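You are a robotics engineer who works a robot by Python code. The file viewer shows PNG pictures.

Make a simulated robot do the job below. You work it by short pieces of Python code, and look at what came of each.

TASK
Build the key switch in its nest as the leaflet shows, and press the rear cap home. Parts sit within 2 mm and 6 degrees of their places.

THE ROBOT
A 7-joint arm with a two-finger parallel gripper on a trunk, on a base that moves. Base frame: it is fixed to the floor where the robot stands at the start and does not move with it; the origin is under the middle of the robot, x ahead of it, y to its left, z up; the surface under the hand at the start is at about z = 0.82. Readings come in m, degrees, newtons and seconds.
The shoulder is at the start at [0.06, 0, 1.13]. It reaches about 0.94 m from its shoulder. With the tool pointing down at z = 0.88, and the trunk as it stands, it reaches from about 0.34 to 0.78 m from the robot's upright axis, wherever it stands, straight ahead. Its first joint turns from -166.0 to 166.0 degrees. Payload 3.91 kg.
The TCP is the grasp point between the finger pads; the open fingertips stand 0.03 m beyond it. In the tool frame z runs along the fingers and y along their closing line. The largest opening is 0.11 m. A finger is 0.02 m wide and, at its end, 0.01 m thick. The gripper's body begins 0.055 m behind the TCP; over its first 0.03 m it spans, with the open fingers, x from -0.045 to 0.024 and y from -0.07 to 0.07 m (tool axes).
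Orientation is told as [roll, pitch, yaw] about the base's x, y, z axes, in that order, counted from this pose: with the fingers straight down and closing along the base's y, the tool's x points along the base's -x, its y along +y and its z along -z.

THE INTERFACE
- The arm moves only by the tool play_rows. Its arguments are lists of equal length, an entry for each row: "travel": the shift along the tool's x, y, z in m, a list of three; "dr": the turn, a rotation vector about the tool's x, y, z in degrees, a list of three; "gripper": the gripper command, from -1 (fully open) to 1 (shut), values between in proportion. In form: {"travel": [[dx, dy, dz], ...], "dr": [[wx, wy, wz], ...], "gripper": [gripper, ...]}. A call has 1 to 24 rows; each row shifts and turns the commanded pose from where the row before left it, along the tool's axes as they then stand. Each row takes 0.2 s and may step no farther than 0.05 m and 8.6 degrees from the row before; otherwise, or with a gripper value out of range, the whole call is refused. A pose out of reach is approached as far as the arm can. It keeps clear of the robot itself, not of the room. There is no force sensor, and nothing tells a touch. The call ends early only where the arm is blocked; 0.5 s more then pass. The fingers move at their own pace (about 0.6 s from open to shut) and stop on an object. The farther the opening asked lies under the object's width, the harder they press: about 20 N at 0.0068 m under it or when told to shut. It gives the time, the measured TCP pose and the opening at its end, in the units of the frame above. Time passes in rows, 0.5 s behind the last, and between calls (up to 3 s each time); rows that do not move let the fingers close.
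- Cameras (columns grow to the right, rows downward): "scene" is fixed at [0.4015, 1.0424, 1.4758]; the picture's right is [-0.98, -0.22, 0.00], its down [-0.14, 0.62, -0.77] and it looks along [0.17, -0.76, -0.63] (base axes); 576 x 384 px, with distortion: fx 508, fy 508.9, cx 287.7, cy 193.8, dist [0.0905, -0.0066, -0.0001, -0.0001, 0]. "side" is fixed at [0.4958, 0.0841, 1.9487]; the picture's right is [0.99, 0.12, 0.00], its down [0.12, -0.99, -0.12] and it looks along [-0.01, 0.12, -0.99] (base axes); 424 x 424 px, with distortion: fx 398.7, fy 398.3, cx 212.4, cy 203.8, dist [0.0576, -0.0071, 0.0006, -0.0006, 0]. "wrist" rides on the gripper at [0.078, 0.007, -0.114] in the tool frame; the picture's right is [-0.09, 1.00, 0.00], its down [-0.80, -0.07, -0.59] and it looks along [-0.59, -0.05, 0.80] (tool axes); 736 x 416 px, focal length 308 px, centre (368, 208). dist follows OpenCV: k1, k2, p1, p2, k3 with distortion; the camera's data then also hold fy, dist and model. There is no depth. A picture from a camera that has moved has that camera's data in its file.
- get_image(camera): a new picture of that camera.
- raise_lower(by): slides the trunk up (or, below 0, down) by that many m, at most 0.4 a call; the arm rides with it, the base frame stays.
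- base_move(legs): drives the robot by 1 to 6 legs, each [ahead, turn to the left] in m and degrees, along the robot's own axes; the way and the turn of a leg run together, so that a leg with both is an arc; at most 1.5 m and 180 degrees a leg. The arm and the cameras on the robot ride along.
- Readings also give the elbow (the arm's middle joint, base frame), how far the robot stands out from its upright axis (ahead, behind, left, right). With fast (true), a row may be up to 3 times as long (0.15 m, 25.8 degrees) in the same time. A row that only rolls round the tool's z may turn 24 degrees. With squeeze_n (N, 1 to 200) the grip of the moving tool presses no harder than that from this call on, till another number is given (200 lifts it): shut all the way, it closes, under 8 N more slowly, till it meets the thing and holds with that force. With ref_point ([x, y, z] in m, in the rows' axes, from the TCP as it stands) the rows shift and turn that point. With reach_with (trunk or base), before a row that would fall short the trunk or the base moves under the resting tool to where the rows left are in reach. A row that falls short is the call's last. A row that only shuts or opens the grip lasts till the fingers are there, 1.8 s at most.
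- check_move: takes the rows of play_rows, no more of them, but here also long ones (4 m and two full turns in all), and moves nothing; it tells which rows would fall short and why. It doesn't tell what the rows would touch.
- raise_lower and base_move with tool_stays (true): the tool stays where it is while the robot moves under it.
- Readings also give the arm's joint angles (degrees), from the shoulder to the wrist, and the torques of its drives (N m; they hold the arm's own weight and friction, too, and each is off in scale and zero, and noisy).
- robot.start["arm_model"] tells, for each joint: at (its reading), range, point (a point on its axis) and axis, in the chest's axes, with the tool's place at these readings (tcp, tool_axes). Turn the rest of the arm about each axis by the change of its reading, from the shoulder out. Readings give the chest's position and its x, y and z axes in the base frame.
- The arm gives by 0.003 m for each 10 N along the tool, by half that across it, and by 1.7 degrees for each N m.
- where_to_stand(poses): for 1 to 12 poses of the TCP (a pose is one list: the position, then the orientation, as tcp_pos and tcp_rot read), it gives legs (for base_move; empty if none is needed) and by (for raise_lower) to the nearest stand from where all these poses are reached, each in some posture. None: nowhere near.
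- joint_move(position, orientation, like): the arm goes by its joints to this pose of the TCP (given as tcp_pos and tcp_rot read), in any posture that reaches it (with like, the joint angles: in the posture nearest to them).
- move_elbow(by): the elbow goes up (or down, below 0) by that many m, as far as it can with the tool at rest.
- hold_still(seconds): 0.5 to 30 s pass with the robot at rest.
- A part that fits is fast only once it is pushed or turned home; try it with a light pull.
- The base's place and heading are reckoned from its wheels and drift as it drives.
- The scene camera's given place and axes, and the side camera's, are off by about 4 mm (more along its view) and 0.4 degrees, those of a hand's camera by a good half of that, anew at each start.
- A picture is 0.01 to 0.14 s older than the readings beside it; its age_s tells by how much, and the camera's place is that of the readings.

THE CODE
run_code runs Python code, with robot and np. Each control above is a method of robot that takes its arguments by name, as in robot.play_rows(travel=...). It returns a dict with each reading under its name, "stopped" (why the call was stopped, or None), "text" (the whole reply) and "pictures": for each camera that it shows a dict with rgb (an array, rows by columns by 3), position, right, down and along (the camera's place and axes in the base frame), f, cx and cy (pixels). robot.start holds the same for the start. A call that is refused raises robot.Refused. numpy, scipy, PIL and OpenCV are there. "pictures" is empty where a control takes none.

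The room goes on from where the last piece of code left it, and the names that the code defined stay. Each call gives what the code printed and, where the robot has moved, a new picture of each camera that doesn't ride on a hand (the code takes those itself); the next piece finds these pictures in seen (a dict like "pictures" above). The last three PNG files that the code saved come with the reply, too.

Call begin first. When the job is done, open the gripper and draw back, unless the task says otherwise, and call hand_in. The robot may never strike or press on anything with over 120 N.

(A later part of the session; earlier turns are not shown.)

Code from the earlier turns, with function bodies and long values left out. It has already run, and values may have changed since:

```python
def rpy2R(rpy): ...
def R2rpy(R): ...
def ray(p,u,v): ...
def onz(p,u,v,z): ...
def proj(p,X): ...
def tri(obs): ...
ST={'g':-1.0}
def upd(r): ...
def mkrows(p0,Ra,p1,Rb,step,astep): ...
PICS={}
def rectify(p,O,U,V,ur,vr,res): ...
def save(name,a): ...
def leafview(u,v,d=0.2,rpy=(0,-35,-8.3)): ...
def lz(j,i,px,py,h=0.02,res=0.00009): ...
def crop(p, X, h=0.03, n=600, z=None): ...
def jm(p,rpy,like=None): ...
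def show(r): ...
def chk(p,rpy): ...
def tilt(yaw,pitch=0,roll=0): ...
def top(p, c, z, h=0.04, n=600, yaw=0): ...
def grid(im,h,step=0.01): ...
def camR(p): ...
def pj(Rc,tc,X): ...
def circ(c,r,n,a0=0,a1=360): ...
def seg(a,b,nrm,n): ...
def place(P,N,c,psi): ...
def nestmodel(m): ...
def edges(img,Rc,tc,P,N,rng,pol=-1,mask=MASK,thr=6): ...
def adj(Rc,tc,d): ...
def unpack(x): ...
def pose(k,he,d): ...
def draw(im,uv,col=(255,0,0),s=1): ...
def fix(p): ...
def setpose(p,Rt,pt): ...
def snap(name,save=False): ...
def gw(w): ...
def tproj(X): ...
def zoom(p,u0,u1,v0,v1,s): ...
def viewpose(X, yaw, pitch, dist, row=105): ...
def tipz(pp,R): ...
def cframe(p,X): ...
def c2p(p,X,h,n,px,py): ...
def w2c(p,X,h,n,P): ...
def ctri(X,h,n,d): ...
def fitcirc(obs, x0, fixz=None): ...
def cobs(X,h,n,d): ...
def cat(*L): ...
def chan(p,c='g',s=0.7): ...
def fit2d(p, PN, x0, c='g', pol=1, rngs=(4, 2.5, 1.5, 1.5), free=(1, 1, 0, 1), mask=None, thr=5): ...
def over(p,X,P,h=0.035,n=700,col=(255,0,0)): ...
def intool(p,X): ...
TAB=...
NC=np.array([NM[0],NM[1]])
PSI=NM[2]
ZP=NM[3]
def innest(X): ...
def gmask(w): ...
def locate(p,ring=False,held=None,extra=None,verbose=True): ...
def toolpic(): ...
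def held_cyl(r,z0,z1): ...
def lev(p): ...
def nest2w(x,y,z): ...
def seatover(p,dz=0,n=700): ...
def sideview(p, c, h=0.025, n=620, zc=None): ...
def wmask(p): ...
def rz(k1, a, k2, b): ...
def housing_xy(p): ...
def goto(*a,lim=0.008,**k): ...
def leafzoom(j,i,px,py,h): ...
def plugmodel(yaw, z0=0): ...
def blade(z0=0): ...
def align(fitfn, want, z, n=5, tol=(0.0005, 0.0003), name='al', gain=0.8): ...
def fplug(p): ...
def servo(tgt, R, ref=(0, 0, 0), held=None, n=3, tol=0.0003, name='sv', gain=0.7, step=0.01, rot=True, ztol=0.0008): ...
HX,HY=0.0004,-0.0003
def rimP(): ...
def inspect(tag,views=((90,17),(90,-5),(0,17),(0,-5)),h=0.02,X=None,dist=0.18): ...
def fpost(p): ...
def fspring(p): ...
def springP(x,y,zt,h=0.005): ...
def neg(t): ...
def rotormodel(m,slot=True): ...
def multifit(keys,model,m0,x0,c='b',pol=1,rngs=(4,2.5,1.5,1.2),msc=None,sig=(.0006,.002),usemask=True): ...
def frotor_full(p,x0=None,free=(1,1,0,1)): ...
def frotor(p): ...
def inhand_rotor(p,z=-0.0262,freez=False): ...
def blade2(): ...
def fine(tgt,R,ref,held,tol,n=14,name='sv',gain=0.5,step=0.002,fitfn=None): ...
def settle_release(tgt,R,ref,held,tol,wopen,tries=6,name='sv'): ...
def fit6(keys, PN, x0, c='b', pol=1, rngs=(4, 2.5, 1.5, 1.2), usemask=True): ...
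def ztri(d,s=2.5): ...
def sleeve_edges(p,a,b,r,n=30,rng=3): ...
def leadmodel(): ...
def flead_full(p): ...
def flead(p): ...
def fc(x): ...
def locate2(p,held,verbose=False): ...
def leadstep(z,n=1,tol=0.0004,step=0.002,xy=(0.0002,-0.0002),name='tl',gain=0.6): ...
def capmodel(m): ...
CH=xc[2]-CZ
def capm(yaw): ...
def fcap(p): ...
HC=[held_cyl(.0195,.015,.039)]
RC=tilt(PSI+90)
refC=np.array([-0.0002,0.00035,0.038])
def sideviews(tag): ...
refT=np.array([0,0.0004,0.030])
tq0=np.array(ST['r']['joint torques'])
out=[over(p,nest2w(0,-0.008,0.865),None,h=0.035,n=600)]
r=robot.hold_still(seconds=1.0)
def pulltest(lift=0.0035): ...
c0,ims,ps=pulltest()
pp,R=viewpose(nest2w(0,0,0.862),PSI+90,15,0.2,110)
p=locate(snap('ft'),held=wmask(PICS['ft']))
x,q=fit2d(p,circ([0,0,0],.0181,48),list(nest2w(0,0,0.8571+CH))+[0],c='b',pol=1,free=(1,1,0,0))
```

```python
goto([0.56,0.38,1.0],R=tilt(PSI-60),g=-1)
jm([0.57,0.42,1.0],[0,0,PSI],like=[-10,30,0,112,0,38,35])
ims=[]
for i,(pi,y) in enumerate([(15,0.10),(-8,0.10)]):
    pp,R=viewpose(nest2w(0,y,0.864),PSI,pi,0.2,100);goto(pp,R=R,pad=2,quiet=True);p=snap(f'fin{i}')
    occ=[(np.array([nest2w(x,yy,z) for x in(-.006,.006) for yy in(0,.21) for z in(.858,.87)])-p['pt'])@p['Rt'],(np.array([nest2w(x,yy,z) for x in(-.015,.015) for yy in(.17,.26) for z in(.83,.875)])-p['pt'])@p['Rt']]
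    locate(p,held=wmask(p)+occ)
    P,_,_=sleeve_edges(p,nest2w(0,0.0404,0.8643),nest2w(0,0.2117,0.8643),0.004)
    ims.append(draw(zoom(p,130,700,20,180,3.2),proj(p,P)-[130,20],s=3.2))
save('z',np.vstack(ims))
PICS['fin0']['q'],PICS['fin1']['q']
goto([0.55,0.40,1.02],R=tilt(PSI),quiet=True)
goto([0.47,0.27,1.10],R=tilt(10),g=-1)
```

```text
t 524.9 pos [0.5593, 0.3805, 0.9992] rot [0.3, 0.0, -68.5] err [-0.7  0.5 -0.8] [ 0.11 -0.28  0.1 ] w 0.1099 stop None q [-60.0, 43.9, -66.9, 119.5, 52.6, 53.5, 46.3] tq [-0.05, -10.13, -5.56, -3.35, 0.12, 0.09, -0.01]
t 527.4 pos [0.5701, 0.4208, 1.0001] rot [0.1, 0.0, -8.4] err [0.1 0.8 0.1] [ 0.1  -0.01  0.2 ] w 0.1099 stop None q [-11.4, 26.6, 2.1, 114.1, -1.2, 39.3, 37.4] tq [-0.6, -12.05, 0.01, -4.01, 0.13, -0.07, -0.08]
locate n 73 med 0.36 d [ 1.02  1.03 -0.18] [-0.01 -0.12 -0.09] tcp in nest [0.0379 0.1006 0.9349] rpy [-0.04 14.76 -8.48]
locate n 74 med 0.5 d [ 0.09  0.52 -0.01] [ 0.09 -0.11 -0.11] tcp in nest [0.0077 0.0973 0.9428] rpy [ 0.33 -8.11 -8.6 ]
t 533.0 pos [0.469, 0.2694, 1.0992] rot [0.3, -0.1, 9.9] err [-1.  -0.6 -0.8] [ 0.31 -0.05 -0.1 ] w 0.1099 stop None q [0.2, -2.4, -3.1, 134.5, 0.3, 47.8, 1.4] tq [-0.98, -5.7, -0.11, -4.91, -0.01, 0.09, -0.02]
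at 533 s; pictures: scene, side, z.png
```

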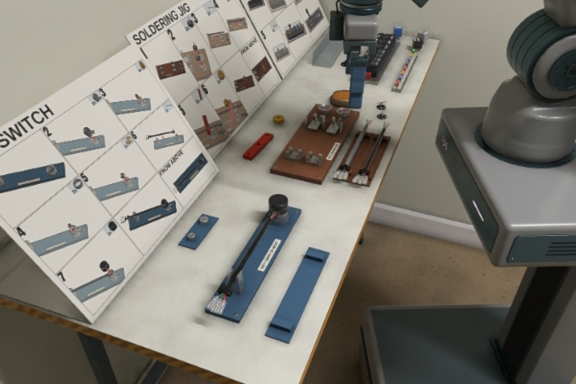

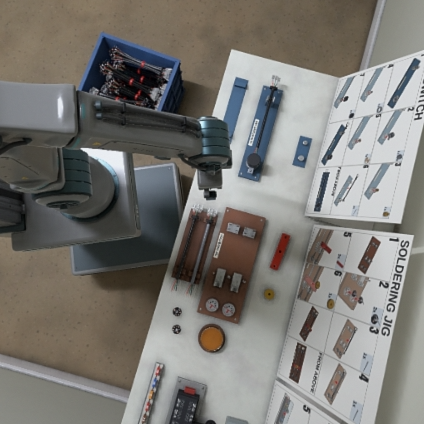

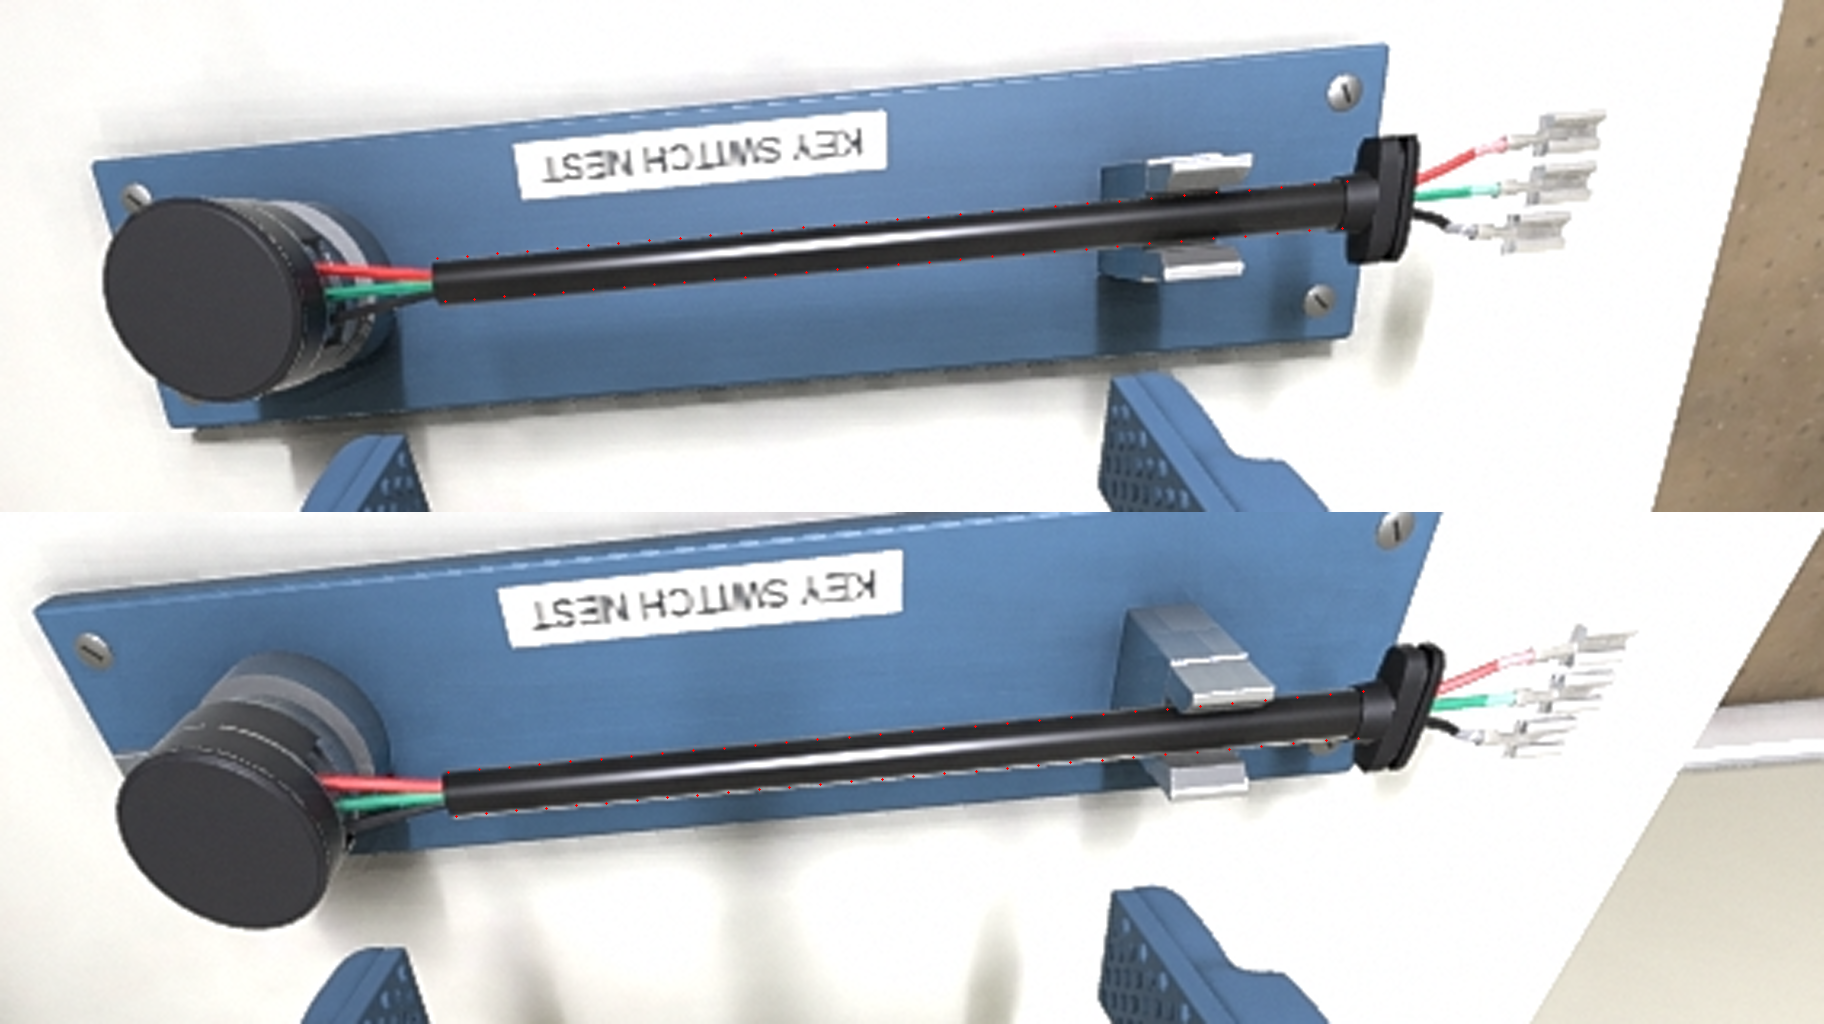

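Request:
hand_in()

```text
Handed in.
```

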